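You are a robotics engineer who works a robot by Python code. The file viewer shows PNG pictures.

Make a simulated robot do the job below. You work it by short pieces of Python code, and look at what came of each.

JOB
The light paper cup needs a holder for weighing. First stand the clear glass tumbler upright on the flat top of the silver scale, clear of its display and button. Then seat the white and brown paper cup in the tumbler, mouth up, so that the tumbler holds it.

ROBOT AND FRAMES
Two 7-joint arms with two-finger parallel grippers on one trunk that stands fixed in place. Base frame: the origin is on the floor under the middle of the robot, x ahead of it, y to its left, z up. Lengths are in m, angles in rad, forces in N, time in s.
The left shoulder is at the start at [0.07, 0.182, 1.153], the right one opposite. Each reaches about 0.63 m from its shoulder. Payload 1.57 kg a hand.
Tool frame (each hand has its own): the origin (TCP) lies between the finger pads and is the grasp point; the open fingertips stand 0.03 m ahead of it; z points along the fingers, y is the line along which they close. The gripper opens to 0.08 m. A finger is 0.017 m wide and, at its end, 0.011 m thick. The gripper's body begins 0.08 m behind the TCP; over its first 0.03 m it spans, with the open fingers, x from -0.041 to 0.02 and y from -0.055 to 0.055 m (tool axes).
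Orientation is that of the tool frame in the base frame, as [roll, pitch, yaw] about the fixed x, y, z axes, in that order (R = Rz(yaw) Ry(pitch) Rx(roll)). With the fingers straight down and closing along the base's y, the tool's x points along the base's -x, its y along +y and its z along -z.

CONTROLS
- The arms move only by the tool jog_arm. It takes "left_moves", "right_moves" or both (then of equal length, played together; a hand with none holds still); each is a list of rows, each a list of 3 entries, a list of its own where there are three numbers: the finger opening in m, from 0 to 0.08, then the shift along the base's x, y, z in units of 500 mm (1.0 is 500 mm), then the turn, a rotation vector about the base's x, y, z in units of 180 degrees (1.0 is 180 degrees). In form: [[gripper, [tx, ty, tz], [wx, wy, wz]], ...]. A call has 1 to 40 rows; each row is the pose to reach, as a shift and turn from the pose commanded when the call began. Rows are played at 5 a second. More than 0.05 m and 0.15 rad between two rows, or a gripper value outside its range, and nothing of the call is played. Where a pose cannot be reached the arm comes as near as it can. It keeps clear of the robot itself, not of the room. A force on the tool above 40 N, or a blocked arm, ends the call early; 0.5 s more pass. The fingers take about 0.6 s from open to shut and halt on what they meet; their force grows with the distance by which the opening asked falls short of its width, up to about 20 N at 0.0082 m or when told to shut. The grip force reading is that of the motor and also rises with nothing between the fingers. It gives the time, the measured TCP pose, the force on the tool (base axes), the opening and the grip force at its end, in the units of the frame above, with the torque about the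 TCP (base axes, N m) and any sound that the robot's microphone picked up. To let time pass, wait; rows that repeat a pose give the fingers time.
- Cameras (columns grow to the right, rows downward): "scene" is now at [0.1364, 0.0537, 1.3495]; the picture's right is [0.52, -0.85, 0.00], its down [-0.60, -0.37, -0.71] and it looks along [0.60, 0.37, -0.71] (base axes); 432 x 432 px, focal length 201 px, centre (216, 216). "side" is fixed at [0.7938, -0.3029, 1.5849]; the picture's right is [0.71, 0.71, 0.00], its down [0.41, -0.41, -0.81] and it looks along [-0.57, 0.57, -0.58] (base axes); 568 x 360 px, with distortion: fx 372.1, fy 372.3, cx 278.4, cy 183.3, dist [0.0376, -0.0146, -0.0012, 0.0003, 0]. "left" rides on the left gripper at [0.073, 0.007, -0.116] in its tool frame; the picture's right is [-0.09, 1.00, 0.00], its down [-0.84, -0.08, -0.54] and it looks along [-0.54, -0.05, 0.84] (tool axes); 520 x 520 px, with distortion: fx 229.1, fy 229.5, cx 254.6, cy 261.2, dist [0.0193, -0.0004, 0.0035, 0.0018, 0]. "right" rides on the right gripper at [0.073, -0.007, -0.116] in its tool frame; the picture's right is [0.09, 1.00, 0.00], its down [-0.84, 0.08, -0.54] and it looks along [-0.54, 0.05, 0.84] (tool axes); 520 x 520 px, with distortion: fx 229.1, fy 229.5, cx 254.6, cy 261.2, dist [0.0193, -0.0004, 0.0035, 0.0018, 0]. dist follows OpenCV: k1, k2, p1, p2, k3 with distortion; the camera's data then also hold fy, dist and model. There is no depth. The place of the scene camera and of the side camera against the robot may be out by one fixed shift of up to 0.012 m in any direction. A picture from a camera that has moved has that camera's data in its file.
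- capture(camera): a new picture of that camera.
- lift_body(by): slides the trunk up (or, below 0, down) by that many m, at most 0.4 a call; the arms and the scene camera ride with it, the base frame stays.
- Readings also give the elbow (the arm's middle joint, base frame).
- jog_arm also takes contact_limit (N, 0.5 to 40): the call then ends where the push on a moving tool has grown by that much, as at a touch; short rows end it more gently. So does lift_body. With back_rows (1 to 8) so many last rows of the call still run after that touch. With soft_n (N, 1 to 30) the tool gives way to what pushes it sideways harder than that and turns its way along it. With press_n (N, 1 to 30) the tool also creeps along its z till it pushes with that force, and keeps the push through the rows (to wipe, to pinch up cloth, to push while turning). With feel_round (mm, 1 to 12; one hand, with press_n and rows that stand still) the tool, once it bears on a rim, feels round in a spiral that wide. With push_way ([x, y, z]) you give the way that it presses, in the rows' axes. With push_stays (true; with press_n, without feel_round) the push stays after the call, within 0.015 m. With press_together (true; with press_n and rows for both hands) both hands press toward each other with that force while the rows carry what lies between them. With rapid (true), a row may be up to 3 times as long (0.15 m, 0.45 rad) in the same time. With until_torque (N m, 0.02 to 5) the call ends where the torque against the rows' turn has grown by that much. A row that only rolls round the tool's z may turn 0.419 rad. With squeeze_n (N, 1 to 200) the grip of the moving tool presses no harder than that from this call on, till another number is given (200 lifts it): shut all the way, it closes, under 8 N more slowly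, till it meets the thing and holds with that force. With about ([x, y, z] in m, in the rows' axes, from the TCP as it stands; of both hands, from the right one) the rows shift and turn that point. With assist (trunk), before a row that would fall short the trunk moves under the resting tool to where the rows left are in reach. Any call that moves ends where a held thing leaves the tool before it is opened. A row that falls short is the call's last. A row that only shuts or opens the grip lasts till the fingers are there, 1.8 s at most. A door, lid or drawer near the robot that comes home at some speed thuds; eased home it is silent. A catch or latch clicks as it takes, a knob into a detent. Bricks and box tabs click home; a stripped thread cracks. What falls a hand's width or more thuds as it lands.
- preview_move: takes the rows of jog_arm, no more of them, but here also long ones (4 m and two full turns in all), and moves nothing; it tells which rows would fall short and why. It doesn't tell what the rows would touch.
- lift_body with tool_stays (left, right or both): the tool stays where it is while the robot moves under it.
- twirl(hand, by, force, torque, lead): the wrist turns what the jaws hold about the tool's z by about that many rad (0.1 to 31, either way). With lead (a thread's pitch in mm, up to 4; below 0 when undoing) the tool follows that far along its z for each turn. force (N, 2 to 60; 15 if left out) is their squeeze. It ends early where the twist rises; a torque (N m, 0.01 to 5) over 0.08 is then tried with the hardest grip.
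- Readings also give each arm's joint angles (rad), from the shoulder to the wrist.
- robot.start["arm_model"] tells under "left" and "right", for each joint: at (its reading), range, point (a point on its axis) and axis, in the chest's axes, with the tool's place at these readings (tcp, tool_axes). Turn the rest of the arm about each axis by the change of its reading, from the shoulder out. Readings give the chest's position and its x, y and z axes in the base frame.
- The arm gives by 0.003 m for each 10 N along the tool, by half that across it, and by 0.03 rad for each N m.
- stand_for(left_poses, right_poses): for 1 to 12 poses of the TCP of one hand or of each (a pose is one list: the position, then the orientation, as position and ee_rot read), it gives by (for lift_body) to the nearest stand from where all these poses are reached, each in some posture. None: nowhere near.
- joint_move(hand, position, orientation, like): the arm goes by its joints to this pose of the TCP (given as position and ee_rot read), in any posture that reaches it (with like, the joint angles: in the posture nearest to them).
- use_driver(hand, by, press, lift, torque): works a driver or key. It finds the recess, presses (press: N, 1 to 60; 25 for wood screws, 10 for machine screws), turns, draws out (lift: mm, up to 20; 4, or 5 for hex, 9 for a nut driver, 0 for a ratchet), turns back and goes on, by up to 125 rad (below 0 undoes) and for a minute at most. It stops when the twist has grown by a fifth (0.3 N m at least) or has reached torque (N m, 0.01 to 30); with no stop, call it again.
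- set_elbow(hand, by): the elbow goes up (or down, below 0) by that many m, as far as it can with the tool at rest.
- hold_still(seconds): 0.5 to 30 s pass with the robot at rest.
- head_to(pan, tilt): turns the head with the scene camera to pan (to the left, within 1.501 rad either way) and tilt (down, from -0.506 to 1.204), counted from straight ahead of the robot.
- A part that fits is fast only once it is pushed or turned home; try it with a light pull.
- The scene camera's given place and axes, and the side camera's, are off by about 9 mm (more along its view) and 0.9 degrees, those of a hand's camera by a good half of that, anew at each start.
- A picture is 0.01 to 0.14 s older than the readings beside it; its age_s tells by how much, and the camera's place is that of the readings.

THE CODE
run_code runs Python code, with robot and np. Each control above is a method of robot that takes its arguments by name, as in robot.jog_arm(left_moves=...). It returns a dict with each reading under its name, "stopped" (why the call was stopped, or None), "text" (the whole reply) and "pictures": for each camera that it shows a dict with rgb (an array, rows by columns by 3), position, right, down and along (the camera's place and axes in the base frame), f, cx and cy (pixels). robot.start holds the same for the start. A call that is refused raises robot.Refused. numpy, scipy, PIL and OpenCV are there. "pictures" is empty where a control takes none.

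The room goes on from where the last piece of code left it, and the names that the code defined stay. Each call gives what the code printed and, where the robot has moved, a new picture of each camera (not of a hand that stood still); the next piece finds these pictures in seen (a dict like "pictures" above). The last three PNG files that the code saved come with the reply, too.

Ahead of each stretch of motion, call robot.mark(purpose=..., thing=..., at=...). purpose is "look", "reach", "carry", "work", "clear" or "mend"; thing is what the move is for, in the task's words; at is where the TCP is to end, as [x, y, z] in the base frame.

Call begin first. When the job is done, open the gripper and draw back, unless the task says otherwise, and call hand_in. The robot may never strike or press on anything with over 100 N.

Request:
begin()

```text
The code runs in /workdir/runs/start0.
time_s: 0.0
left_position: [0.2156, 0.2494, 1.2202]
left_ee_rot: [-3.14, -0.002, 3.14]
left_contact_force: [-0.3, 0.4, 0.0]
left_wrist_torque: [-0.02, -0.02, -0.01]
left_width: 0.0801
left_grasp_force: 0.1
left_joint angles: [0.211, 2.44, 0.487, 1.644, -0.534, 2.009, -2.679]
left_elbow: [0.0481, 0.3166, 1.3271]
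right_position: [0.2737, 0.0525, 1.2088]
right_ee_rot: [3.139, 0.0, 3.141]
right_contact_force: [0.1, -0.7, 0.3]
right_wrist_torque: [-0.02, -0.04, -0.01]
right_width: 0.08
right_grasp_force: 0.1
right_joint angles: [2.48, -0.236, -1.552, 0.775, -0.75, 2.009, -1.927]
right_elbow: [0.1968, -0.111, 1.3158]
trunk travel left (down, up): [-0.79, 0.15]
chest position: [0.0012, 0.0014, 1.1527]
chest axes: [[1.0, 0.0, -0.0014], [0.0, 1.0, -0.0017], [0.0014, 0.0017, 1.0]]
head pan, tilt: [0.546, 0.785]
at 0 s; pictures: scene, right, left, side
```

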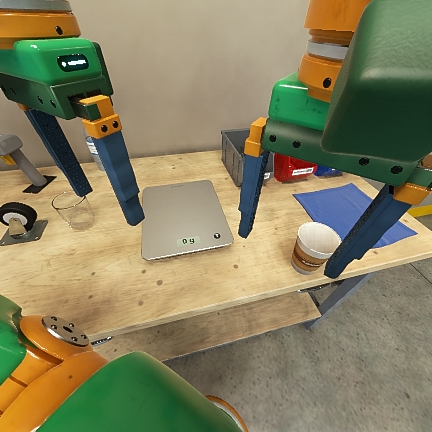

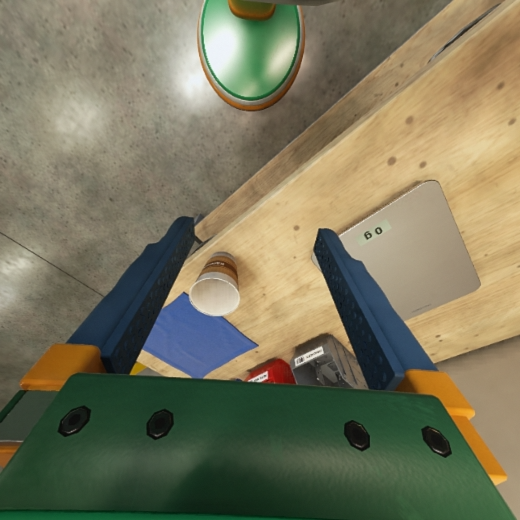

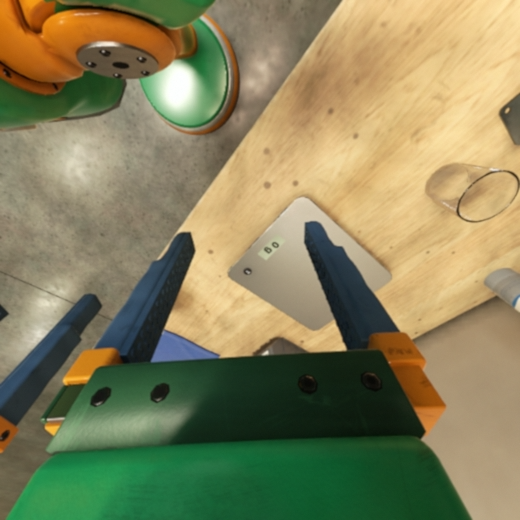

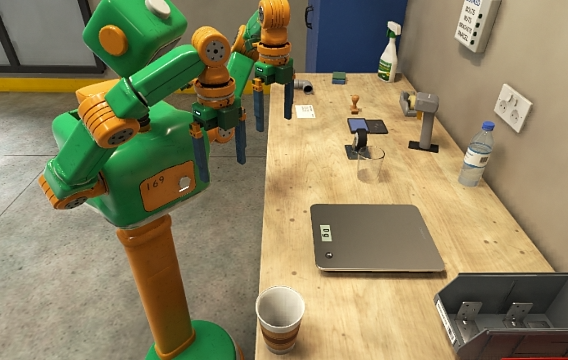

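```python
import cv2, json
from PIL import Image
S=robot.start
print(S.keys())
for k,p in S['pictures'].items():
    print(k,{a:(b if a!='rgb' else b.shape) for a,b in p.items()})
print(S['arm_model'])
def crop(p,x0,y0,x1,y1,s,name,grid=20):
    im=p['rgb'][y0:y1,x0:x1]
    im=cv2.resize(im,None,fx=s,fy=s,interpolation=cv2.INTER_CUBIC).copy()
    if grid:
        for x in range((x0//grid+1)*grid,x1,grid):
            X=int((x-x0+0.5)*s); cv2.line(im,(X,0),(X,8),(255,0,0),1); cv2.putText(im,str(x),(X-12,20),0,0.4,(255,0,0),1)
        for y in range((y0//grid+1)*grid,y1,grid):
            Y=int((y-y0+0.5)*s); cv2.line(im,(0,Y),(8,Y),(255,0,0),1); cv2.putText(im,str(y),(10,Y+4),0,0.4,(255,0,0),1)
    Image.fromarray(im).save(name)
    return im
P=S['pictures']
crop(P['side'],240,120,460,360,4,'a.png')
crop(P['left'],400,140,520,240,8,'b.png',10)
crop(P['scene'],30,160,250,280,5,'c.png')
```

```text
dict_keys(['stopped', 'text', 'time_s', 'left_position', 'left_ee_rot', 'left_contact_force', 'left_wrist_torque', 'left_width', 'left_grasp_force', 'left_joint angles', 'left_elbow', 'right_position', 'right_ee_rot', 'right_contact_force', 'right_wrist_torque', 'right_width', 'right_grasp_force', 'right_joint angles', 'right_elbow', 'trunk travel left (down, up)', 'chest position', 'chest axes', 'head pan, tilt', 'pictures', 'arm_model'])
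scene {'position': array([0.1364, 0.0537, 1.3495]), 'right': array([ 5.201e-01, -8.541e-01,  7.000e-04]), 'down': array([-0.6045, -0.3686, -0.7062]), 'along': array([ 0.6035,  0.3669, -0.708 ]), 'f': 200.7, 'cx': 216.0, 'cy': 216.0, 'age_s': 0.046, 'rgb': (432, 432, 3)}
right {'position': array([0.2007, 0.0448, 1.3242]), 'right': array([-0.0918,  0.9958,  0.0021]), 'down': array([0.8368, 0.076 , 0.5422]), 'along': array([ 0.5398,  0.0516, -0.8402]), 'f': 229.1, 'cx': 254.6, 'cy': 261.2, 'fy': 229.5, 'dist': array([ 0.0193, -0.0004,  0.0035,  0.0018,  0.    ]), 'model': 'radial', 'age_s': 0.05, 'rgb': (520, 520, 3)}
left {'position': array([0.1439, 0.2574, 1.336 ]), 'right': array([0.0931, 0.9957, 0.    ]), 'down': array([ 0.8369, -0.0783,  0.5417]), 'along': array([ 0.5394, -0.0504, -0.8406]), 'f': 229.1, 'cx': 254.6, 'cy': 261.2, 'fy': 229.5, 'dist': array([ 0.0193, -0.0004,  0.0035,  0.0018,  0.    ]), 'model': 'radial', 'age_s': 0.052, 'rgb': (520, 520, 3)}
side {'position': array([ 0.7938, -0.3029,  1.5849]), 'right': array([0.7068, 0.7074, 0.    ]), 'down': array([ 0.4138, -0.4135, -0.8111]), 'along': array([-0.5737,  0.5733, -0.5849]), 'f': 372.1, 'cx': 278.4, 'cy': 183.3, 'fy': 372.3, 'dist': array([ 0.0376, -0.0146, -0.0012,  0.0003,  0.    ]), 'model': 'radial', 'age_s': 0.101, 'rgb': (360, 568, 3)}
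{'left': {'at': [0.21171, 2.4398, 0.48712, 1.6441, -0.5332, 2.00975, -2.67943], 'range': [[-1.15192, 2.96706], [-0.40143, 2.56563], [-2.56563, 2.56563], [0.03491, 2.51327], [-2.86234, 2.86234], [-2.00713, 2.00713], [-3.00197, 3.00197]], 'point': [[0.0684, 0.1279, 0.0001], [0.0684, 0.1801, 0.0002], [0.0578, 0.2223, 0.0492], [0.051, 0.3128, 0.1742], [0.1009, 0.3005, 0.2192], [0.2119, 0.2451, 0.2775], [0.212, 0.2452, 0.2225]], 'axis': [[0.0, -1.0, -0.0017], [0.9774, -0.0003, 0.2116], [0.1616, -0.6444, -0.7475], [0.5782, 0.6756, -0.4575], [-0.8094, 0.4045, -0.4257], [0.4458, 0.8951, 0.0029], [-0.002, -0.0023, 1.0]], 'slides': [False, False, False, False, False, False, False], 'tcp': [0.2123, 0.2456, 0.0675], 'tool_axes': [[-1.0, -0.0002, -0.002], [-0.0002, 1.0, 0.0023], [0.002, 0.0023, -1.0]]}, 'right': {'at': [2.48081, -0.23597, -1.55212, 0.77528, -0.75119, 2.00887, -1.92702], 'range': [[-1.15192, 2.96706], [-0.40143, 2.56563], [-2.56563, 2.56563], [0.03491, 2.51327], [-2.86234, 2.86234], [-2.00713, 2.00713], [-3.00197, 3.00197]], 'point': [[0.0684, -0.1317, -0.0003], [0.0684, -0.1839, -0.0004], [0.1074, -0.1687, 0.05], [0.1949, -0.1114, 0.1637], [0.2271, -0.0687, 0.2062], [0.2702, 0.0474, 0.265], [0.2704, 0.0476, 0.21]], 'axis': [[0.0, -1.0, -0.0017], [0.7904, 0.001, -0.6126], [0.5956, 0.2324, 0.7689], [-0.7876, -0.0192, 0.6159], [0.3149, 0.8466, 0.429], [-0.9371, 0.349, -0.0009], [0.0027, 0.0047, -1.0]], 'slides': [False, False, False, False, False, False, False], 'tcp': [0.2708, 0.0484, 0.055], 'tool_axes': [[-1.0, 0.0002, -0.0027], [0.0002, 1.0, 0.0047], [0.0027, 0.0047, -1.0]]}}
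at 0 s; pictures: a.png, b.png, c.png
```

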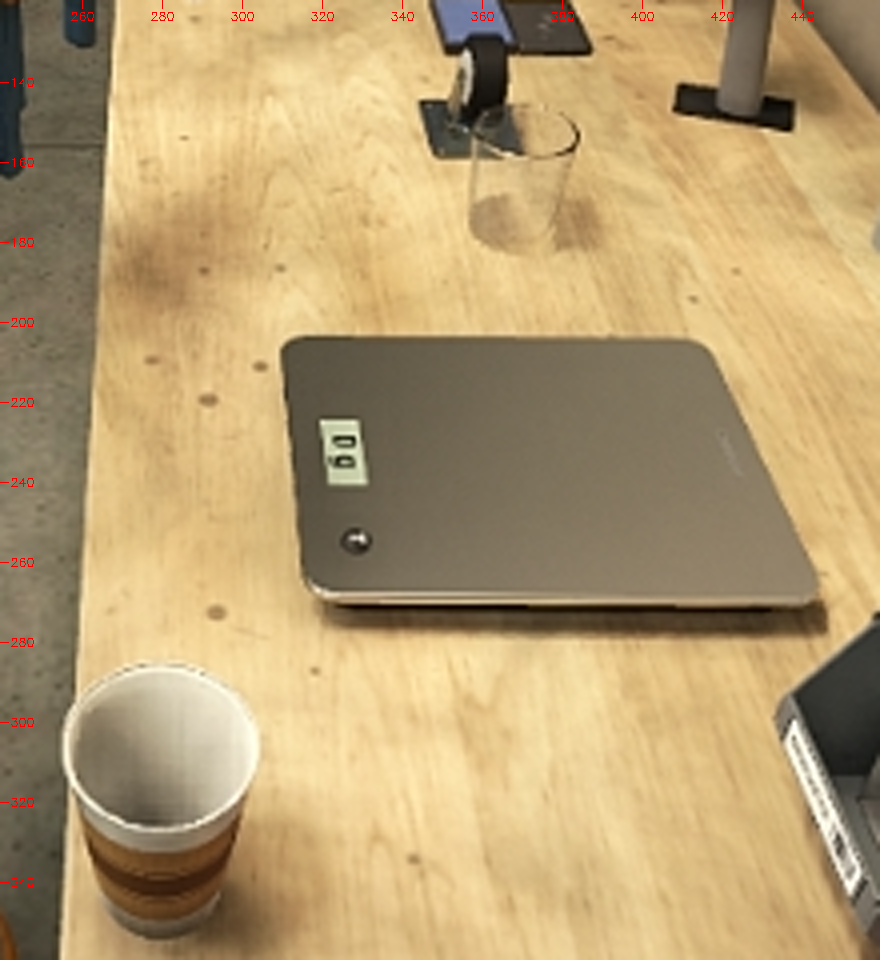

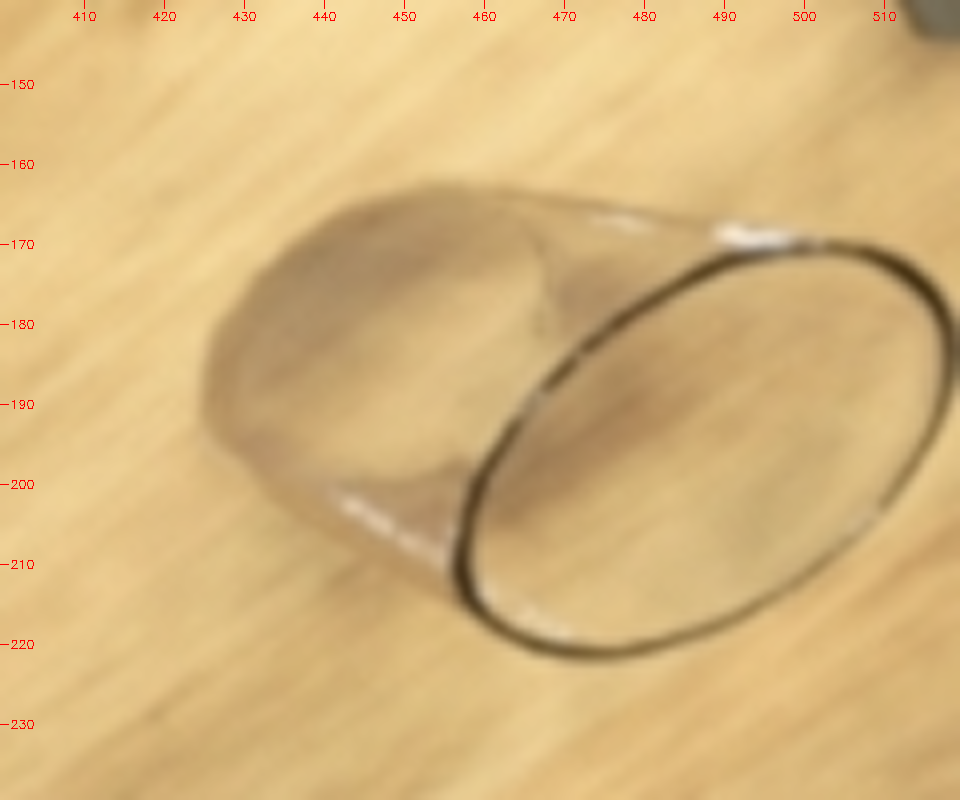

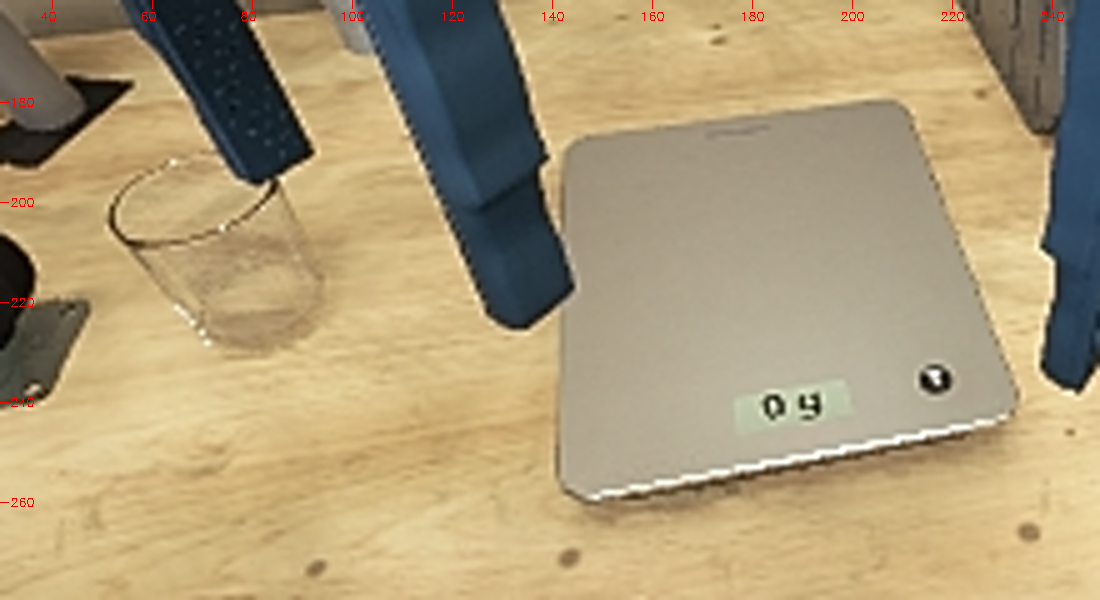

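```python
crop(P['left'],190,120,410,350,4,'a.png')
crop(P['right'],170,90,500,340,3,'b.png')
crop(P['scene'],70,170,360,310,4,'c.png')
```

```text
at 0 s; pictures: a.png, b.png, c.png
```

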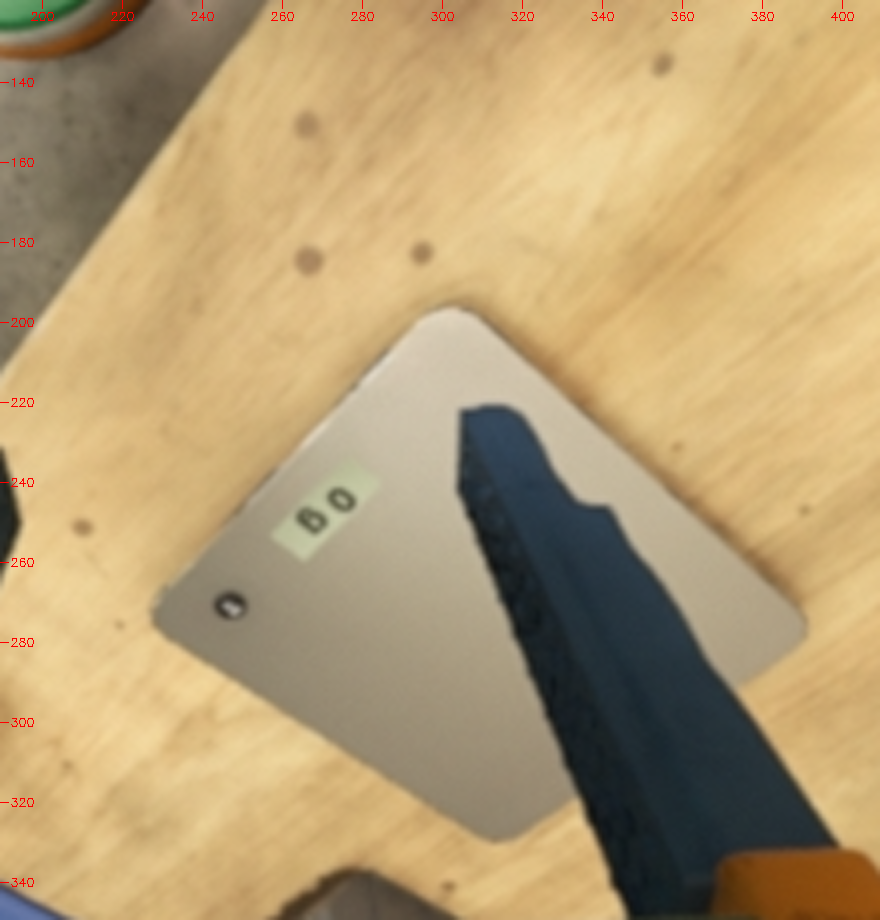

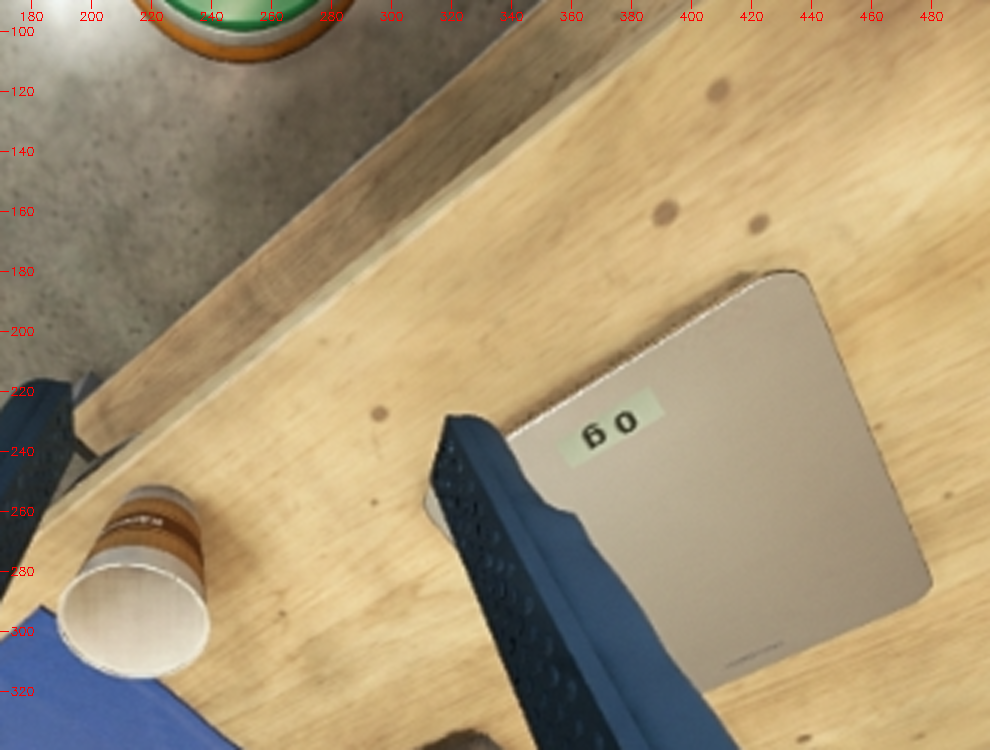

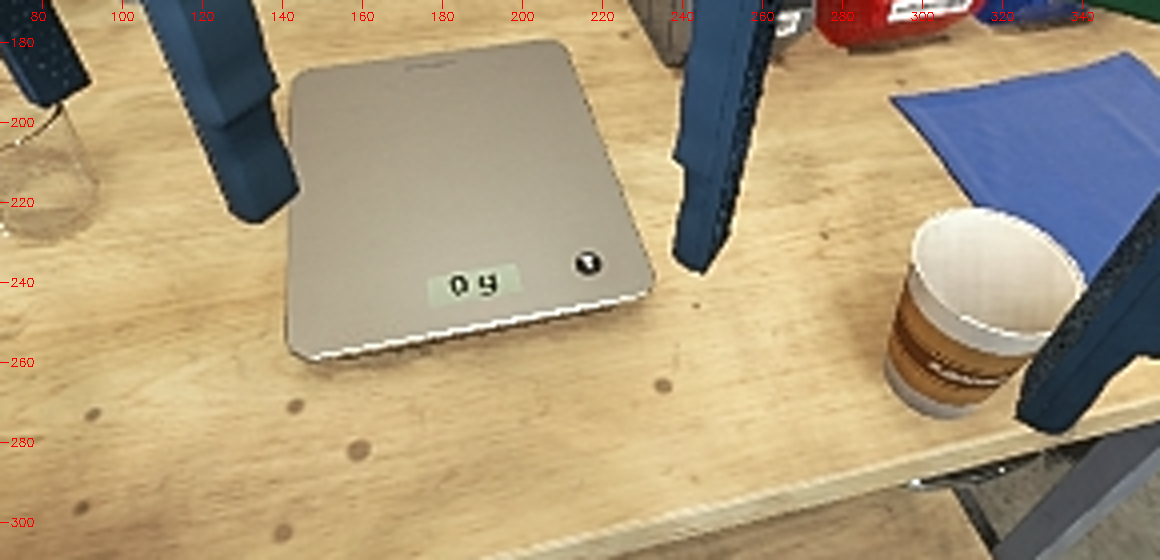

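```python
from scipy.optimize import least_squares
from scipy.spatial.transform import Rotation as Rot
def camR(p):
    R=np.array([p['right'],p['down'],p['along']]); u,s,vt=np.linalg.svd(R); return u@vt
def Kof(p): return np.array([[p['f'],0,p['cx']],[0,p.get('fy',p['f']),p['cy']],[0,0,1.]])
def Dof(p): return np.array(p.get('dist',np.zeros(5)),float)
def pose(p,c=None):
    R=camR(p); t=np.array(p['position'],float)
    if c is not None:
        t=t+R.T@c[:3]; R=Rot.from_rotvec(c[3:6]).as_matrix()@R
    return R,t
def proj(p,X,c=None):
    R,t=pose(p,c); X=np.atleast_2d(np.array(X,float))
    Y=(X-t)@R.T
    x=Y[:,0]/Y[:,2]; y=Y[:,1]/Y[:,2]; k1,k2,p1,p2,k3=Dof(p); r2=x*x+y*y
    f=1+k1*r2+k2*r2**2+k3*r2**3
    xd=x*f+2*p1*x*y+p2*(r2+2*x*x); yd=y*f+p1*(r2+2*y*y)+2*p2*x*y
    K=Kof(p); return np.c_[K[0,0]*xd+K[0,2],K[1,1]*yd+K[1,2]]
def ray(p,uv,c=None):
    R,t=pose(p,c)
    n=cv2.undistortPoints(np.array(uv,float).reshape(-1,1,2),Kof(p),Dof(p)).reshape(-1,2)
    d=np.c_[n,np.ones(len(n))]@R
    return t,d/np.linalg.norm(d,axis=1)[:,None]
def onz(p,uv,z,c=None):
    t,d=ray(p,uv,c); return t+d*((z-t[2])/d[:,2])[:,None]
obs={
'K1':dict(side=(291.5,219.5),left=(266.75,184.5),right=(391.2,160.2),scene=(159,282)),
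'K2':dict(side=(304.5,211),left=(294.75,182.5),right=(422.2,164.2),scene=(143.25,271)),
'K3':dict(side=(277.5,209.5),left=(266,150.5),right=(408.8,119.8),scene=(140.25,302.5)),
'K4':dict(side=(293.5,272.5),left=(210,251.25),right=(295.8,227.2),scene=(235,265.75)),
'K5':dict(side=(318.25,287.25),left=(219.5,275.75),right=(294.2,256.8),scene=(243.5,245.75)),
'K6':dict(side=(309.5,186.5),left=(355,135.5),scene=(92.75,273)),
'K7':dict(side=(342.75,334.25),left=(206.25,311),right=(263.5,293.8),scene=(275.5,228)),
'K8':dict(side=(412.75,194.25),left=(390.5,247),right=(485.5,254.5)),
'K9':dict(left=(301.5,341.25),right=(437.5,335.5),scene=(225.75,178.25)),
'B':dict(side=(328.5,254.75),left=(247.25,270.75),scene=(216.25,235)),
'D0':dict(side=(325.5,229.75),left=(274.75,244.25),right=(378.2,230.2),scene=(184.25,240.75))}
def tri(lst):
    A=np.zeros((3,3));b=np.zeros(3)
    for p,uv,c in lst:
        t,d=ray(p,uv,c); d=d[0]; M=np.eye(3)-np.outer(d,d); A+=M;b+=M@t
    return np.linalg.solve(A,b)
X0={k:tri([(P[c],uv,None) for c,uv in o.items()]) for k,o in obs.items()}
for k in X0: print(k,X0[k].round(4))
cams=['side','scene','left','right']; names=list(obs)
sig={'side':(0.007,0.011),'scene':(0.007,0.011),'left':(0.003,0.006),'right':(0.003,0.006)}
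def unpack(v):
    C={c:v[6*i:6*i+6] for i,c in enumerate(cams)}
    X={k:v[25+3*i:28+3*i] for i,k in enumerate(names)}
    return C,v[24],X
def res(v):
    C,zt,X=unpack(v); r=[]
    for k,o in obs.items():
        for c,uv in o.items(): r+=list((proj(P[c],X[k],C[c])[0]-uv)/0.4)
        if k[0]=='K': r.append((X[k][2]-zt)/0.0002)
    for c in cams: r+=list(C[c][:3]/sig[c][0])+list(C[c][3:]/sig[c][1])
    return np.array(r)
v0=np.r_[np.zeros(24),X0['K1'][2],np.concatenate([X0[k] for k in names])]
s=least_squares(res,v0); C,zt,X=unpack(s.x)
cov=np.linalg.inv(s.jac.T@s.jac)
print('cost',s.cost,'zt',zt,np.sqrt(cov[24,24]))
for c in cams: print(c,C[c].round(4))
for k in X: print(k,X[k].round(4))
crop(P['side'],345,135,400,190,14,'a.png',5)
crop(P['right'],180,240,250,325,10,'b.png',10)
crop(P['side'],245,275,320,360,10,'c.png',10)
```

```text
K1 [0.2568 0.2799 0.8974]
K2 [0.2582 0.3325 0.8985]
K3 [0.1988 0.2816 0.899 ]
K4 [0.3921 0.145  0.895 ]
K5 [0.4617 0.1543 0.894 ]
K6 [0.1936 0.4305 0.8981]
K7 [0.5729 0.0995 0.8938]
K8 [0.4349 0.5723 0.889 ]
K9 [0.4236 0.2675 1.1235]
B [0.4335 0.2235 0.9264]
D0 [0.3705 0.2882 0.9269]
cost 9089.419620408873 zt 0.868955810128878 0.0049593669267682505
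side [ 0.0566  0.0482  0.0461 -0.0414  0.0539 -0.0868]
scene [ 0.0682  0.0356 -0.0027 -0.0221  0.1305 -0.0176]
left [-0.0086 -0.005  -0.017  -0.0287 -0.0597  0.0037]
right [ 0.0115  0.0083 -0.0003 -0.0818  0.0649 -0.0808]
K1 [0.2424 0.2936 0.869 ]
K2 [0.2454 0.3502 0.8689]
K3 [0.1798 0.2994 0.8691]
K4 [0.3795 0.147  0.869 ]
K5 [0.4494 0.1545 0.8689]
K6 [0.1623 0.4586 0.8689]
K7 [0.557  0.0978 0.8688]
K8 [0.4346 0.5695 0.8681]
K9 [0.6949 0.4602 0.8699]
B [0.4243 0.2334 0.8984]
D0 [0.3653 0.2969 0.896 ]
at 0 s; pictures: a.png, b.png, c.png
```

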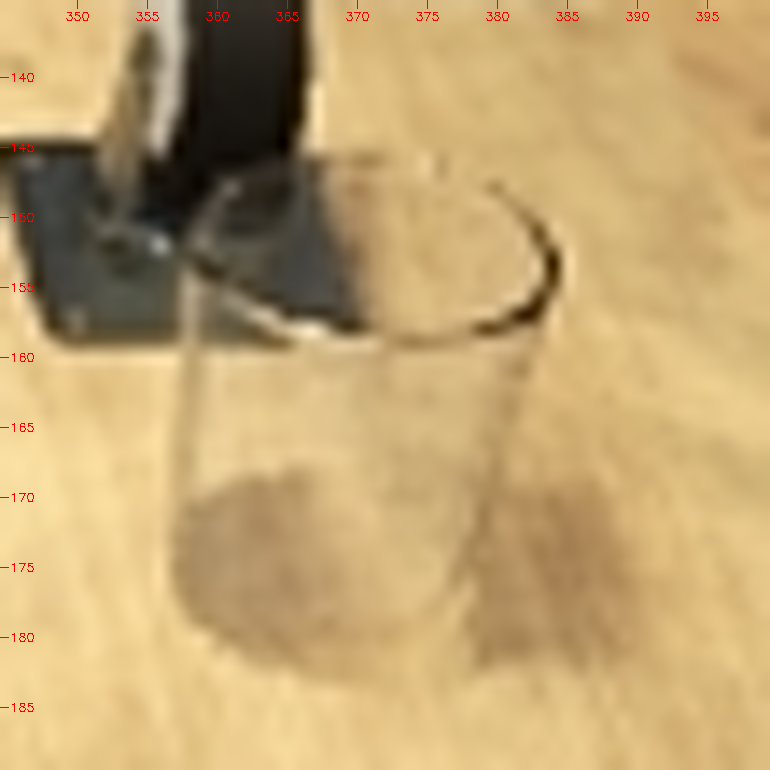

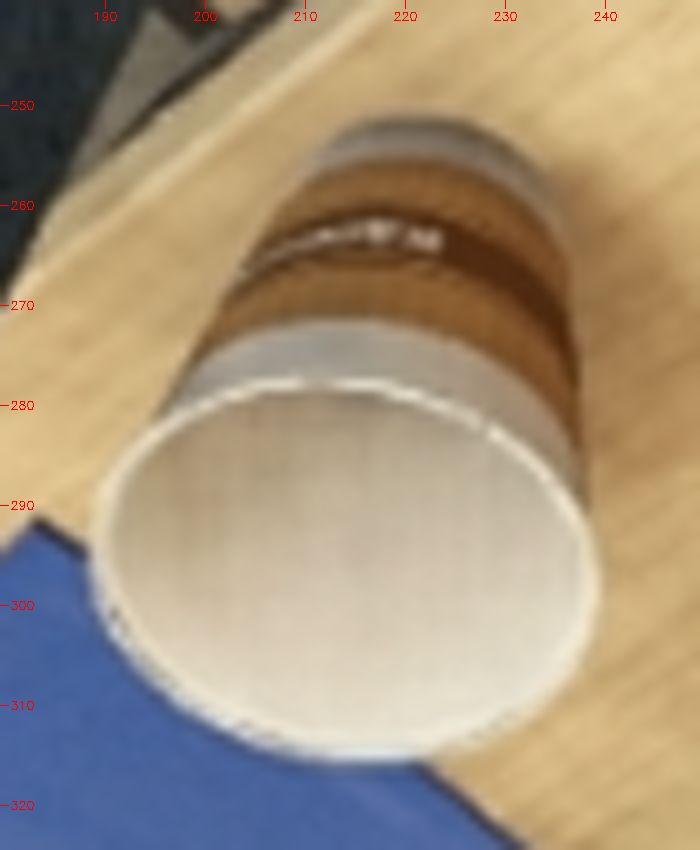

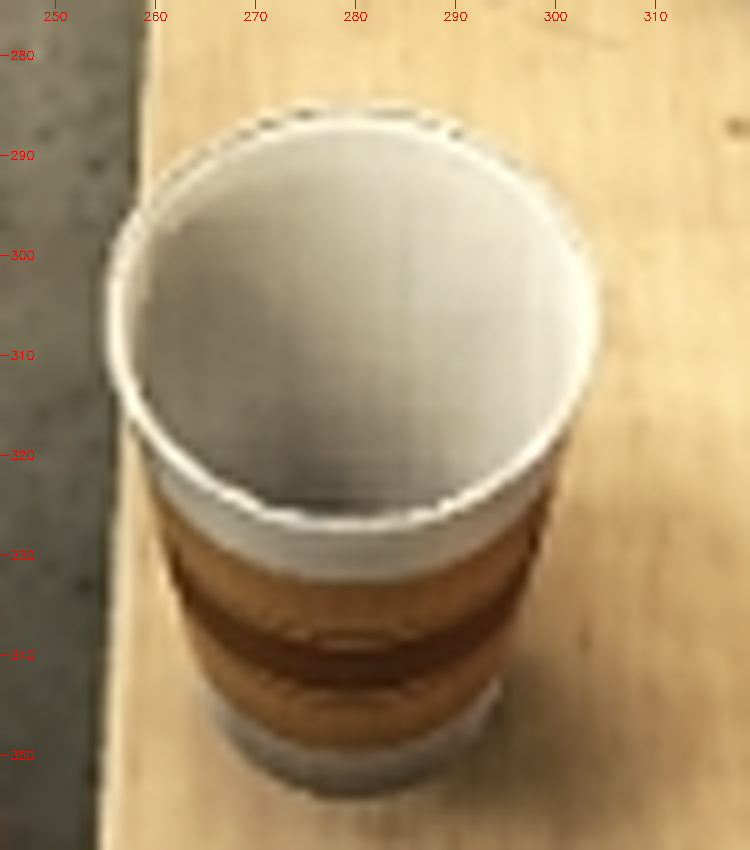

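```python
obs.pop('K9'); names=list(obs)
v0=np.r_[np.zeros(24),X0['K1'][2],np.concatenate([X0[k] for k in names])]
s=least_squares(res,v0); C,zt,X=unpack(s.x)
cov=np.linalg.inv(s.jac.T@s.jac)
print('cost',s.cost,'zt',zt,np.sqrt(cov[24,24]))
for c in cams: print(c,C[c].round(4))
for k in X: print(k,X[k].round(4),{c:(proj(P[c],X[k],C[c])[0]-uv).round(1).tolist() for c,uv in obs[k].items()})
def px(pts,x0,y0,s): return np.array(pts,float)/s+[x0-0.5,y0-0.5]
def fitcirc(views,g):
    def r(v):
        out=[]
        for p,uv,c in views:
            Q=onz(p,uv,v[2],c); out+=list(np.hypot(Q[:,0]-v[0],Q[:,1]-v[1])-v[3])
        return np.array(out)
    s=least_squares(r,g); return s.x.round(4),np.std(s.fun).round(5)
tl=px([(462,560),(478,485),(545,388),(620,322),(720,265),(830,247),(900,268),(948,345),(930,430),(880,510),(750,607),(600,655),(520,642),(478,610)],400,140,8)
ts=px([(190,250),(228,188),(360,158),(495,187),(552,265),(525,318),(420,341),(310,327),(240,298)],345,135,14)
tsc=px([(111,218),(130,183),(175,162),(275,185),(225,228),(170,243),(130,242)],30,160,5)
print('tumbler rim',fitcirc([(P['left'],tl,C['left']),(P['side'],ts,C['side']),(P['scene'],tsc,C['scene'])],[0.28,0.57,0.98,0.035]))
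cr=px([(90,550),(110,470),(190,400),(320,377),(450,400),(560,480),(600,580),(570,680),(470,748),(350,766),(220,735),(125,655)],180,240,10)
cs=px([(105,310),(135,215),(230,138),(350,111),(470,135),(560,205),(600,315),(565,425),(460,508),(350,531),(230,505),(135,420)],245,275,10)
print('cup rim',fitcirc([(P['right'],cr,C['right']),(P['side'],cs,C['side'])],[0.48,0.0,1.0,0.04]))
tb=px([(203,390),(225,315),(300,235),(380,195),(450,185),(220,445)],400,140,8)
Q=onz(P['left'],tb,zt,C['left']); print(Q.round(4))
tb2=px([(172,560),(190,620),(270,668),(380,686),(450,640)],345,135,14)
Q2=onz(P['side'],tb2,zt,C['side']); print(Q2.round(4))
def c2(Q):
    s=least_squares(lambda v:np.hypot(Q[:,0]-v[0],Q[:,1]-v[1])-v[2],np.r_[Q[:,:2].mean(0),0.03]); return s.x.round(4)
print(c2(Q),c2(Q2),c2(np.r_[Q,Q2]))
Q=onz(P['right'],px([(320,155),(360,125),(420,115),(490,130),(550,180),(565,220)],180,240,10),zt,C['right'])
Q2=onz(P['side'],px([(205,715),(240,768),(300,795),(350,802),(420,788),(470,750),(497,700)],245,275,10),zt,C['side'])
print('cup bottom',c2(Q),c2(Q2),c2(np.r_[Q,Q2]))
```

```text
cost 387.7173063517635 zt 0.8950124370634912 0.004720779067769744
side [ 0.0555  0.0285  0.0297 -0.0328  0.0417 -0.0586]
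scene [ 0.0017 -0.0047 -0.0081  0.0037 -0.0056 -0.0122]
left [-0.0045  0.0025 -0.0159  0.0084 -0.0453 -0.0367]
right [-0.0039 -0.0044  0.0078  0.0201 -0.008  -0.0346]
K1 [0.2623 0.2914 0.895 ] {'side': [0.2, -0.3], 'left': [-0.0, 0.1], 'right': [-0.2, -0.2], 'scene': [-0.2, -0.1]}
K2 [0.2647 0.3464 0.895 ] {'side': [1.3, -1.0], 'left': [-0.1, 0.1], 'right': [-0.8, -0.8], 'scene': [-0.0, -0.1]}
K3 [0.2028 0.2948 0.895 ] {'side': [-0.2, 0.5], 'left': [0.3, 0.6], 'right': [-0.2, -0.6], 'scene': [-0.3, -0.2]}
K4 [0.3971 0.1513 0.895 ] {'side': [-1.0, 1.0], 'left': [-0.0, 0.2], 'right': [0.9, 0.2], 'scene': [-0.3, -0.1]}
K5 [0.4673 0.159  0.895 ] {'side': [0.1, 0.4], 'left': [-0.5, -0.2], 'right': [0.6, -0.0], 'scene': [-0.0, -0.2]}
K6 [0.1944 0.452  0.895 ] {'side': [1.9, -1.9], 'left': [-1.1, -0.4], 'scene': [-0.0, 0.4]}
K7 [0.5763 0.1024 0.8952] {'side': [0.5, 1.0], 'left': [-0.6, -1.0], 'right': [1.0, -0.4], 'scene': [0.0, 0.1]}
K8 [0.4459 0.58   0.8948] {'side': [-4.6, 2.0], 'left': [2.6, 1.4], 'right': [0.1, 2.6]}
B [0.4403 0.2306 0.9248] {'side': [0.7, -0.6], 'left': [-0.3, -0.4], 'scene': [0.6, 0.3]}
D0 [0.3796 0.2971 0.925 ] {'side': [1.3, -1.5], 'left': [-0.2, -0.4], 'right': [-1.0, -0.5], 'scene': [0.2, -0.1]}
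tumbler rim (array([0.3091, 0.6631, 0.9665, 0.0497]), np.float64(0.01507))
cup rim (array([0.4976, 0.0044, 1.0037, 0.0461]), np.float64(0.00744))
[[0.3075 0.6114 0.895 ]
 [0.2889 0.611  0.895 ]
 [0.2715 0.6232 0.895 ]
 [0.2643 0.6395 0.895 ]
 [0.2639 0.6557 0.895 ]
 [0.3228 0.6204 0.895 ]]
[[0.268  0.5844 0.895 ]
 [0.2852 0.5668 0.895 ]
 [0.3095 0.5619 0.895 ]
 [0.3315 0.5707 0.895 ]
 [0.3332 0.595  0.895 ]]
[0.2984 0.6456 0.0354] [0.302  0.5933 0.0335] [0.2925 0.5978 0.037 ]
cup bottom [0.4906 0.001  0.0301] [0.4931 0.0127 0.0299] [0.4914 0.0069 0.0291]
at 0 s; pictures: none, as the robot has not moved
```

```python
for k,o in obs.items():
    z=0.897 if k[0]=='K' else 0.926
    print(k,{c:onz(P[c],uv,z)[0,:2].round(3).tolist() for c,uv in o.items()})
obs['K8'].pop('side')
s=least_squares(res,v0); C,zt,X=unpack(s.x)
cov=np.linalg.inv(s.jac.T@s.jac)
print('cost',s.cost,'zt',zt,np.sqrt(cov[24,24]))
for c in cams: print(c,C[c].round(4))
for k in X: print(k,X[k].round(4),{c:(proj(P[c],X[k],C[c])[0]-uv).round(1).tolist() for c,uv in obs[k].items()})
print('tumbler rim',fitcirc([(P['left'],tl,C['left']),(P['side'],ts,C['side']),(P['scene'],tsc,C['scene'])],[0.28,0.57,0.98,0.035]))
print('cup rim',fitcirc([(P['right'],cr,C['right']),(P['side'],cs,C['side'])],[0.48,0.0,1.0,0.04]))
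Q=onz(P['left'],tb,zt,C['left']);Q2=onz(P['side'],tb2,zt,C['side'])
print(c2(Q),c2(Q2),c2(np.r_[Q,Q2]))
cb1=px([(320,155),(360,125),(420,115),(490,130),(550,180),(565,220)],180,240,10)
cb2=px([(205,715),(240,768),(300,795),(350,802),(420,788),(470,750),(497,700)],245,275,10)
Q=onz(P['right'],cb1,zt,C['right'])
Q2=onz(P['side'],cb2,zt,C['side'])
print('cup bottom',c2(Q),c2(Q2),c2(np.r_[Q,Q2]))
```

```text
K1 {'side': [0.267, 0.275], 'left': [0.257, 0.27], 'right': [0.248, 0.285], 'scene': [0.26, 0.289]}
K2 {'side': [0.268, 0.328], 'left': [0.259, 0.322], 'right': [0.25, 0.34], 'scene': [0.261, 0.342]}
K3 {'side': [0.208, 0.278], 'left': [0.2, 0.272], 'right': [0.189, 0.288], 'scene': [0.202, 0.291]}
K4 {'side': [0.4, 0.141], 'left': [0.39, 0.135], 'right': [0.386, 0.147], 'scene': [0.394, 0.153]}
K5 {'side': [0.469, 0.15], 'left': [0.459, 0.144], 'right': [0.456, 0.156], 'scene': [0.462, 0.162]}
K6 {'side': [0.2, 0.428], 'left': [0.192, 0.422], 'scene': [0.192, 0.445]}
K7 {'side': [0.579, 0.095], 'left': [0.569, 0.089], 'right': [0.567, 0.101], 'scene': [0.572, 0.109]}
K8 {'side': [0.446, 0.618], 'left': [0.416, 0.528], 'right': [0.412, 0.559]}
B {'side': [0.438, 0.221], 'left': [0.43, 0.214], 'scene': [0.435, 0.235]}
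D0 {'side': [0.378, 0.284], 'left': [0.37, 0.277], 'right': [0.365, 0.295], 'scene': [0.374, 0.297]}
cost 14.290599473904216 zt 0.9002090438641507 0.004657243680607263
side [-0.0052 -0.0046  0.0028 -0.0016  0.0042 -0.0009]
scene [ 0.0023  0.0042 -0.0082  0.005  -0.0133  0.0082]
left [ 0.001   0.0007 -0.0058 -0.0006 -0.0056  0.0015]
right [-0.0005  0.0008  0.0079  0.0041  0.0135  0.0035]
K1 [0.2551 0.2729 0.9002] {'side': [-0.1, -0.0], 'left': [-0.1, -0.1], 'right': [0.0, 0.2], 'scene': [-0.1, 0.0]}
K2 [0.2566 0.3257 0.9002] {'side': [-0.0, 0.1], 'left': [0.1, 0.0], 'right': [-0.1, -0.1], 'scene': [-0.0, 0.0]}
K3 [0.1975 0.2752 0.9002] {'side': [-0.1, 0.2], 'left': [0.0, 0.1], 'right': [0.0, -0.0], 'scene': [-0.1, -0.0]}
K4 [0.3893 0.1385 0.9002] {'side': [-0.1, 0.2], 'left': [-0.0, 0.1], 'right': [0.2, -0.0], 'scene': [0.1, 0.0]}
K5 [0.4579 0.1477 0.9002] {'side': [-0.1, -0.1], 'left': [-0.2, 0.1], 'right': [0.1, 0.0], 'scene': [0.0, -0.2]}
K6 [0.1884 0.4257 0.9002] {'side': [0.2, 0.0], 'left': [0.0, -0.1], 'scene': [0.2, 0.1]}
K7 [0.568  0.0935 0.9002] {'side': [-0.0, -0.1], 'left': [-0.1, -0.1], 'right': [0.1, 0.1], 'scene': [0.2, -0.0]}
K8 [0.4138 0.5347 0.9002] {'left': [0.2, -0.1], 'right': [-0.2, -0.0]}
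B [0.4283 0.2185 0.9305] {'side': [0.1, -0.1], 'left': [-0.0, 0.1], 'scene': [0.1, 0.2]}
D0 [0.368  0.2812 0.9304] {'side': [0.1, -0.1], 'left': [-0.0, 0.0], 'right': [-0.2, -0.1], 'scene': [-0.2, -0.1]}
tumbler rim (array([0.2828, 0.6011, 0.9905, 0.0392]), np.float64(0.00117))
cup rim (array([ 0.4884, -0.0063,  1.012 ,  0.0452]), np.float64(0.00066))
[0.2812 0.6006 0.033 ] [0.2858 0.5949 0.0332] [0.2838 0.6004 0.035 ]
cup bottom [ 0.4875 -0.0055  0.0298] [ 0.4865 -0.0056  0.0312] [ 0.4877 -0.0061  0.0302]
at 0 s; pictures: none, as the robot has not moved
```

```python
zs=0.930
cor=onz(P['side'],px([(279,336),(708,338),(826,603),(305,597)],240,120,4),zs,C['side']); print(cor.round(3),cor.mean(0).round(4))
print('display',onz(P['side'],px([(319,420),(359,420),(369,485),(326,485)],240,120,4),zs,C['side']).round(3))
print('bottle',onz(P['side'],[(469,181)],zt,C['side']).round(3),'caster',onz(P['side'],[(358,152)],zt,C['side']).round(3),'bin',onz(P['side'],[(434,296),(460,273),(560,273)],zt+0.1,C['side']).round(3))
def Rtool(az,tilt):
    # object lies toward azimuth az from the TCP, on the tool's -y side; fingers lean toward it by tilt
    u=np.array([np.cos(az),np.sin(az),0]); z=np.array([0,0,-1.])*np.cos(tilt)+u*np.sin(tilt)
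    y=-(u*np.cos(tilt)+np.array([0,0,1.])*np.sin(tilt)); x=np.cross(y,z)
    return Rot.from_matrix(np.c_[x,y,z])
def cur(r,h): return np.array(r[h+'_position']),Rot.from_euler('xyz',r[h+'_ee_rot'])
def rows(p0,R0,path): return [[float(g),((np.array(p)-p0)/0.5).tolist(),((R*R0.inv()).as_rotvec()/np.pi).tolist()] for g,p,R in path]
AM=S['arm_model']
def fk(h,q,ch=np.array(S['chest position'])):
    m=AM[h]; R=np.eye(3); t=np.zeros(3); pts=[]
    for i in range(7):
        a=np.array(m['axis'][i]); a/=np.linalg.norm(a); p=np.array(m['point'][i]); pts.append(R@p+t+ch)
        Ri=Rot.from_rotvec(a*(q[i]-m['at'][i])).as_matrix(); t=R@(p-Ri@p)+t; R=R@Ri
    return R@np.array(m['tcp'])+t+ch,Rot.from_matrix(R@np.array(m['tool_axes']).T),np.array(pts)
for e in (0.035,0.2,0.4,0.6):
    q=np.array(AM['left']['at']);q[3]=e; pts=fk('left',q)[2]; print(e,np.linalg.norm(pts[5]-pts[1]))
T=np.array([0.2828,0.6008]); az=np.radians(63); u=np.array([np.cos(az),np.sin(az)])
Rg=Rtool(az,np.radians(4.5)); pg=np.r_[T-0.039*u,0.988]
print(pg,Rg.as_euler('xyz'))
pL,RL=cur(S,'left'); pR,RR=cur(S,'right')
pre=pg-Rg.apply([0,0,0.06])
pv=robot.preview_move(left_moves=rows(pL,RL,[(0.04,pre,Rg),(0.04,pg,Rg)])); print(pv['text'])
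print(robot.stand_for(left_poses=[list(pre)+list(Rg.as_euler('xyz')),list(pg)+list(Rg.as_euler('xyz'))])['text'])
```

```text
[[0.267 0.332 0.93 ]
 [0.48  0.542 0.93 ]
 [0.645 0.37  0.93 ]
 [0.435 0.164 0.93 ]] [0.4565 0.352  0.93  ]
display [[0.343 0.285 0.93 ]
 [0.362 0.304 0.93 ]
 [0.404 0.261 0.93 ]
 [0.385 0.242 0.93 ]]
bottle [[0.524 0.801 0.9  ]] caster [[0.173 0.704 0.9  ]] bin [[0.672 0.221 1.   ]
 [0.683 0.311 1.   ]
 [0.82  0.451 1.   ]]
0.035 0.4206900050207156
0.2 0.42234648847713235
0.4 0.4205090587819455
0.6 0.414476728210753
[0.26509437 0.56605075 0.988     ] [-3.06305284  0.         -0.4712389 ]
every row is in reach
by: None
at 0 s; pictures: scene, side
```

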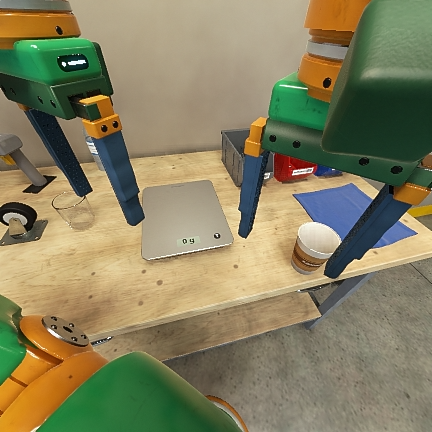

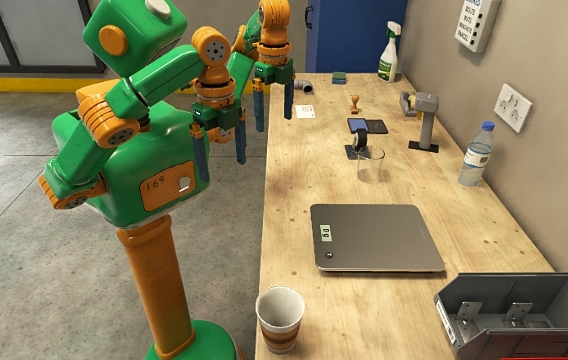

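```python
print({k:v for k,v in pv.items() if k!='pictures'})
def ik(h,p,R,q0,ch=np.array(S['chest position']),w=0.002):
    rg=np.array(AM[h]['range']); q0=np.clip(q0,rg[:,0]+1e-4,rg[:,1]-1e-4)
    def r(q):
        a,B,_=fk(h,q,ch); return np.r_[a-p,0.2*(B*R.inv()).as_rotvec(),w*(q-q0)]
    s=least_squares(r,q0,bounds=(rg[:,0],rg[:,1])); return s.x,np.linalg.norm(s.fun[:6])
def ease(n):
    t=np.arange(1,n+1)/n; a=0.25; v=1/(1-a)
    return np.where(t<a,v*t*t/(2*a),np.where(t>1-a,1-v*(1-t)**2/(2*a),v*(t-a/2)))
def bez(pts,s):
    pts=[np.array(p,float) for p in pts]
    while len(pts)>1: pts=[a*(1-s)+b*s for a,b in zip(pts[:-1],pts[1:])]
    return pts[0]
def curve(pts,R0,R1,g0,g1,n):
    w=(R1*R0.inv()).as_rotvec()
    return [(g0+(g1-g0)*s,bez(pts,s),Rot.from_rotvec(w*s)*R0) for s in ease(n)]
def steps(p0,R0,path):
    ps=[p0]+[p for g,p,R in path]; Rs=[R0]+[R for g,p,R in path]
    return max(np.linalg.norm(a-b) for a,b in zip(ps[1:],ps[:-1])),max((a*b.inv()).magnitude() for a,b in zip(Rs[1:],Rs[:-1]))
path=curve([pL,[0.24,0.52,1.17],pre],RL,Rg,0.08,0.04,26)
print(steps(pL,RL,path))
q=np.array(S['left_joint angles'])
sh=np.array([0.07,0.182,1.153])
for g,p,R in path[1::2]+[(0,pg,Rg)]:
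    q,e=ik('left',p,R,q); print(p.round(3),q.round(2),round(e,4),np.linalg.norm(p-R.apply([0,0,0.21])-sh).round(3))
print(robot.preview_move(left_moves=rows(pL,RL,path+[(0.04,pg,Rg)]))['text'])
for pp in (pre,pg): print(robot.stand_for(left_poses=[list(pp)+list(Rg.as_euler('xyz'))])['text'])
```

```text
{'stopped': None, 'text': 'every row is in reach', 'every row is in reach': ''}
(np.float64(0.024319340048905187), 0.13704500736742597)
[0.216 0.258 1.219] [ 0.22  2.44  0.43  1.62 -0.55  2.01 -2.7 ] 0.0 0.321
[0.219 0.283 1.214] [ 0.26  2.41  0.33  1.6  -0.62  2.01 -2.68] 0.0 0.324
[0.223 0.322 1.204] [ 0.29  2.37  0.2   1.54 -0.73  2.01 -2.63] 0.0 0.332
[0.227 0.368 1.191] [ 0.3   2.32  0.06  1.44 -0.84  1.98 -2.55] 0.0 0.345
[0.232 0.409 1.177] [ 0.26  2.29 -0.04  1.31 -0.93  1.93 -2.46] 0.0 0.36
[0.237 0.446 1.161] [ 0.19  2.25 -0.11  1.16 -0.97  1.87 -2.35] 0.0 0.375
[0.242 0.478 1.143] [ 0.09  2.21 -0.15  1.01 -0.99  1.81 -2.22] 0.0 0.388
[0.247 0.505 1.124] [-0.05  2.17 -0.16  0.86 -0.97  1.75 -2.07] 0.0 0.4
[0.252 0.528 1.103] [-0.22  2.14 -0.13  0.69 -0.93  1.7  -1.91] 0.0 0.41
[0.256 0.545 1.081] [-0.43  2.11 -0.08  0.53 -0.86  1.66 -1.74] 0.0001 0.417
[0.26  0.556 1.063] [-0.64  2.09 -0.01  0.37 -0.77  1.64 -1.6 ] 0.0001 0.421
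[0.262 0.56  1.052] [-0.8   2.08  0.04  0.25 -0.7   1.65 -1.53] 0.0004 0.422
[0.263 0.562 1.048] [-0.85  2.08  0.06  0.22 -0.68  1.65 -1.5 ] 0.0007 0.423
[0.265 0.566 0.988] [-0.78  1.98  0.01  0.52 -0.73  1.4  -1.39] 0.0001 0.417
every row is in reach
by: None
by: None
at 0 s; pictures: scene, side
```

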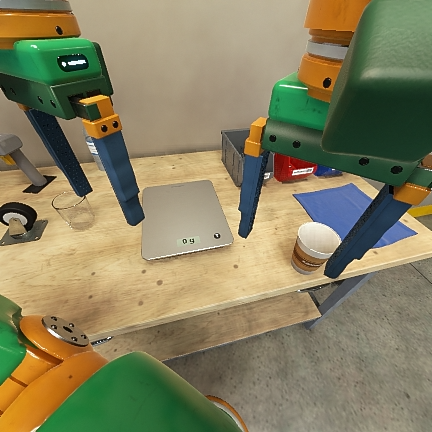

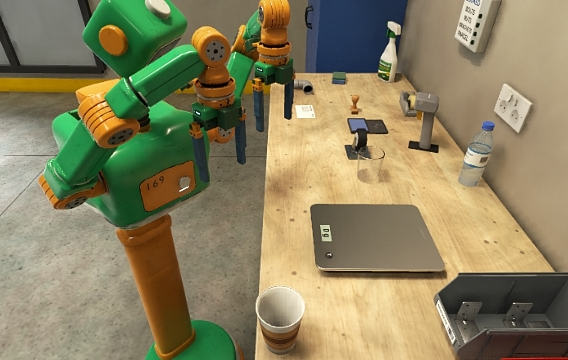

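```python
Rpre=Rtool(az,np.radians(8)); pre=np.r_[T-0.041*u,1.050]
pathL=curve([pL,[0.24,0.52,1.16],pre],RL,Rpre,0.08,0.036,26)
pathR=curve([pR,[0.30,-0.08,1.18],[0.25,-0.21,1.15]],RR,RR,0.08,0.08,26)
print(steps(pL,RL,pathL),steps(pR,RR,pathR))
q=np.array(S['right_joint angles'])
for g,p,R in pathR[1::4]:
    q,e=ik('right',p,R,q); print(p.round(3),q.round(2),round(e,4))
print(robot.preview_move(left_moves=rows(pL,RL,pathL),right_moves=rows(pR,RR,pathR))['text'])
# rest of the job, coarse
Cp=np.array([0.4882,-0.0062]); Sc=np.array([0.4565,0.352])
azc=np.radians(-10); uc=np.array([np.cos(azc),np.sin(azc)])
azs=np.radians(35); us=np.array([np.cos(azs),np.sin(azs)])
rest=[(0.036,pg,Rg),(0.0,pre,Rg),(0,np.r_[Sc-0.039*us,1.05],Rtool(azs,0.08)),(0,np.r_[Sc-0.039*us,1.018],Rtool(azs,0.08)),(0.03,np.r_[Sc-0.042*us,1.08],Rtool(azs,0.08)),
(0.03,np.r_[Cp-0.047*uc,1.08],Rtool(azc,0.12)),(0.03,np.r_[Cp-0.044*uc,1.015],Rtool(azc,0.12)),(0.0,np.r_[Cp-0.06*uc,1.12],Rtool(azc,0.12)),(0,np.r_[Sc-0.044*us,1.17],Rtool(azs,0.12)),(0,np.r_[Sc-0.044*us,1.06],Rtool(azs,0.12))]
a=pathL[1::2]+rest; b=pathR[1::2]+[pathR[-1]]*len(rest)
print(robot.preview_move(left_moves=rows(pL,RL,a),right_moves=rows(pR,RR,b))['text'])
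```

```text
(np.float64(0.024530664276098277), 0.1370883889342618) (np.float64(0.014152333911230634), 4.336808689942018e-19)
[0.275 0.048 1.208] [ 2.49 -0.24 -1.59  0.76 -0.72  2.01 -1.96] 0.0
[0.28  0.015 1.201] [ 2.47 -0.04 -1.6   1.04 -0.72  1.93 -1.91] 0.0
[ 0.283 -0.039  1.189] [ 2.45  0.23 -1.61  1.35 -0.74  1.89 -1.9 ] 0.0
[ 0.28  -0.093  1.177] [ 2.45  0.48 -1.63  1.58 -0.76  1.88 -1.92] 0.0
[ 0.27  -0.147  1.165] [ 2.45  0.72 -1.63  1.77 -0.79  1.92 -1.97] 0.0
[ 0.256 -0.194  1.154] [ 2.47  0.94 -1.64  1.89 -0.81  1.99 -2.03] 0.0
[ 0.25 -0.21  1.15] [ 2.53  1.01 -1.7   1.93 -0.81  2.01 -2.08] 0.0
every row is in reach
left hand would fall short: row 19, 20, 21, 22 (row 19: joint 1, 2 at its end (1 is at the shoulder); short by 0.179 m and 0.419 rad; another posture of the arm reaches the last pose; with assist the robot looks for a place from which the rows are in reach)
at 0 s; pictures: scene, side
```

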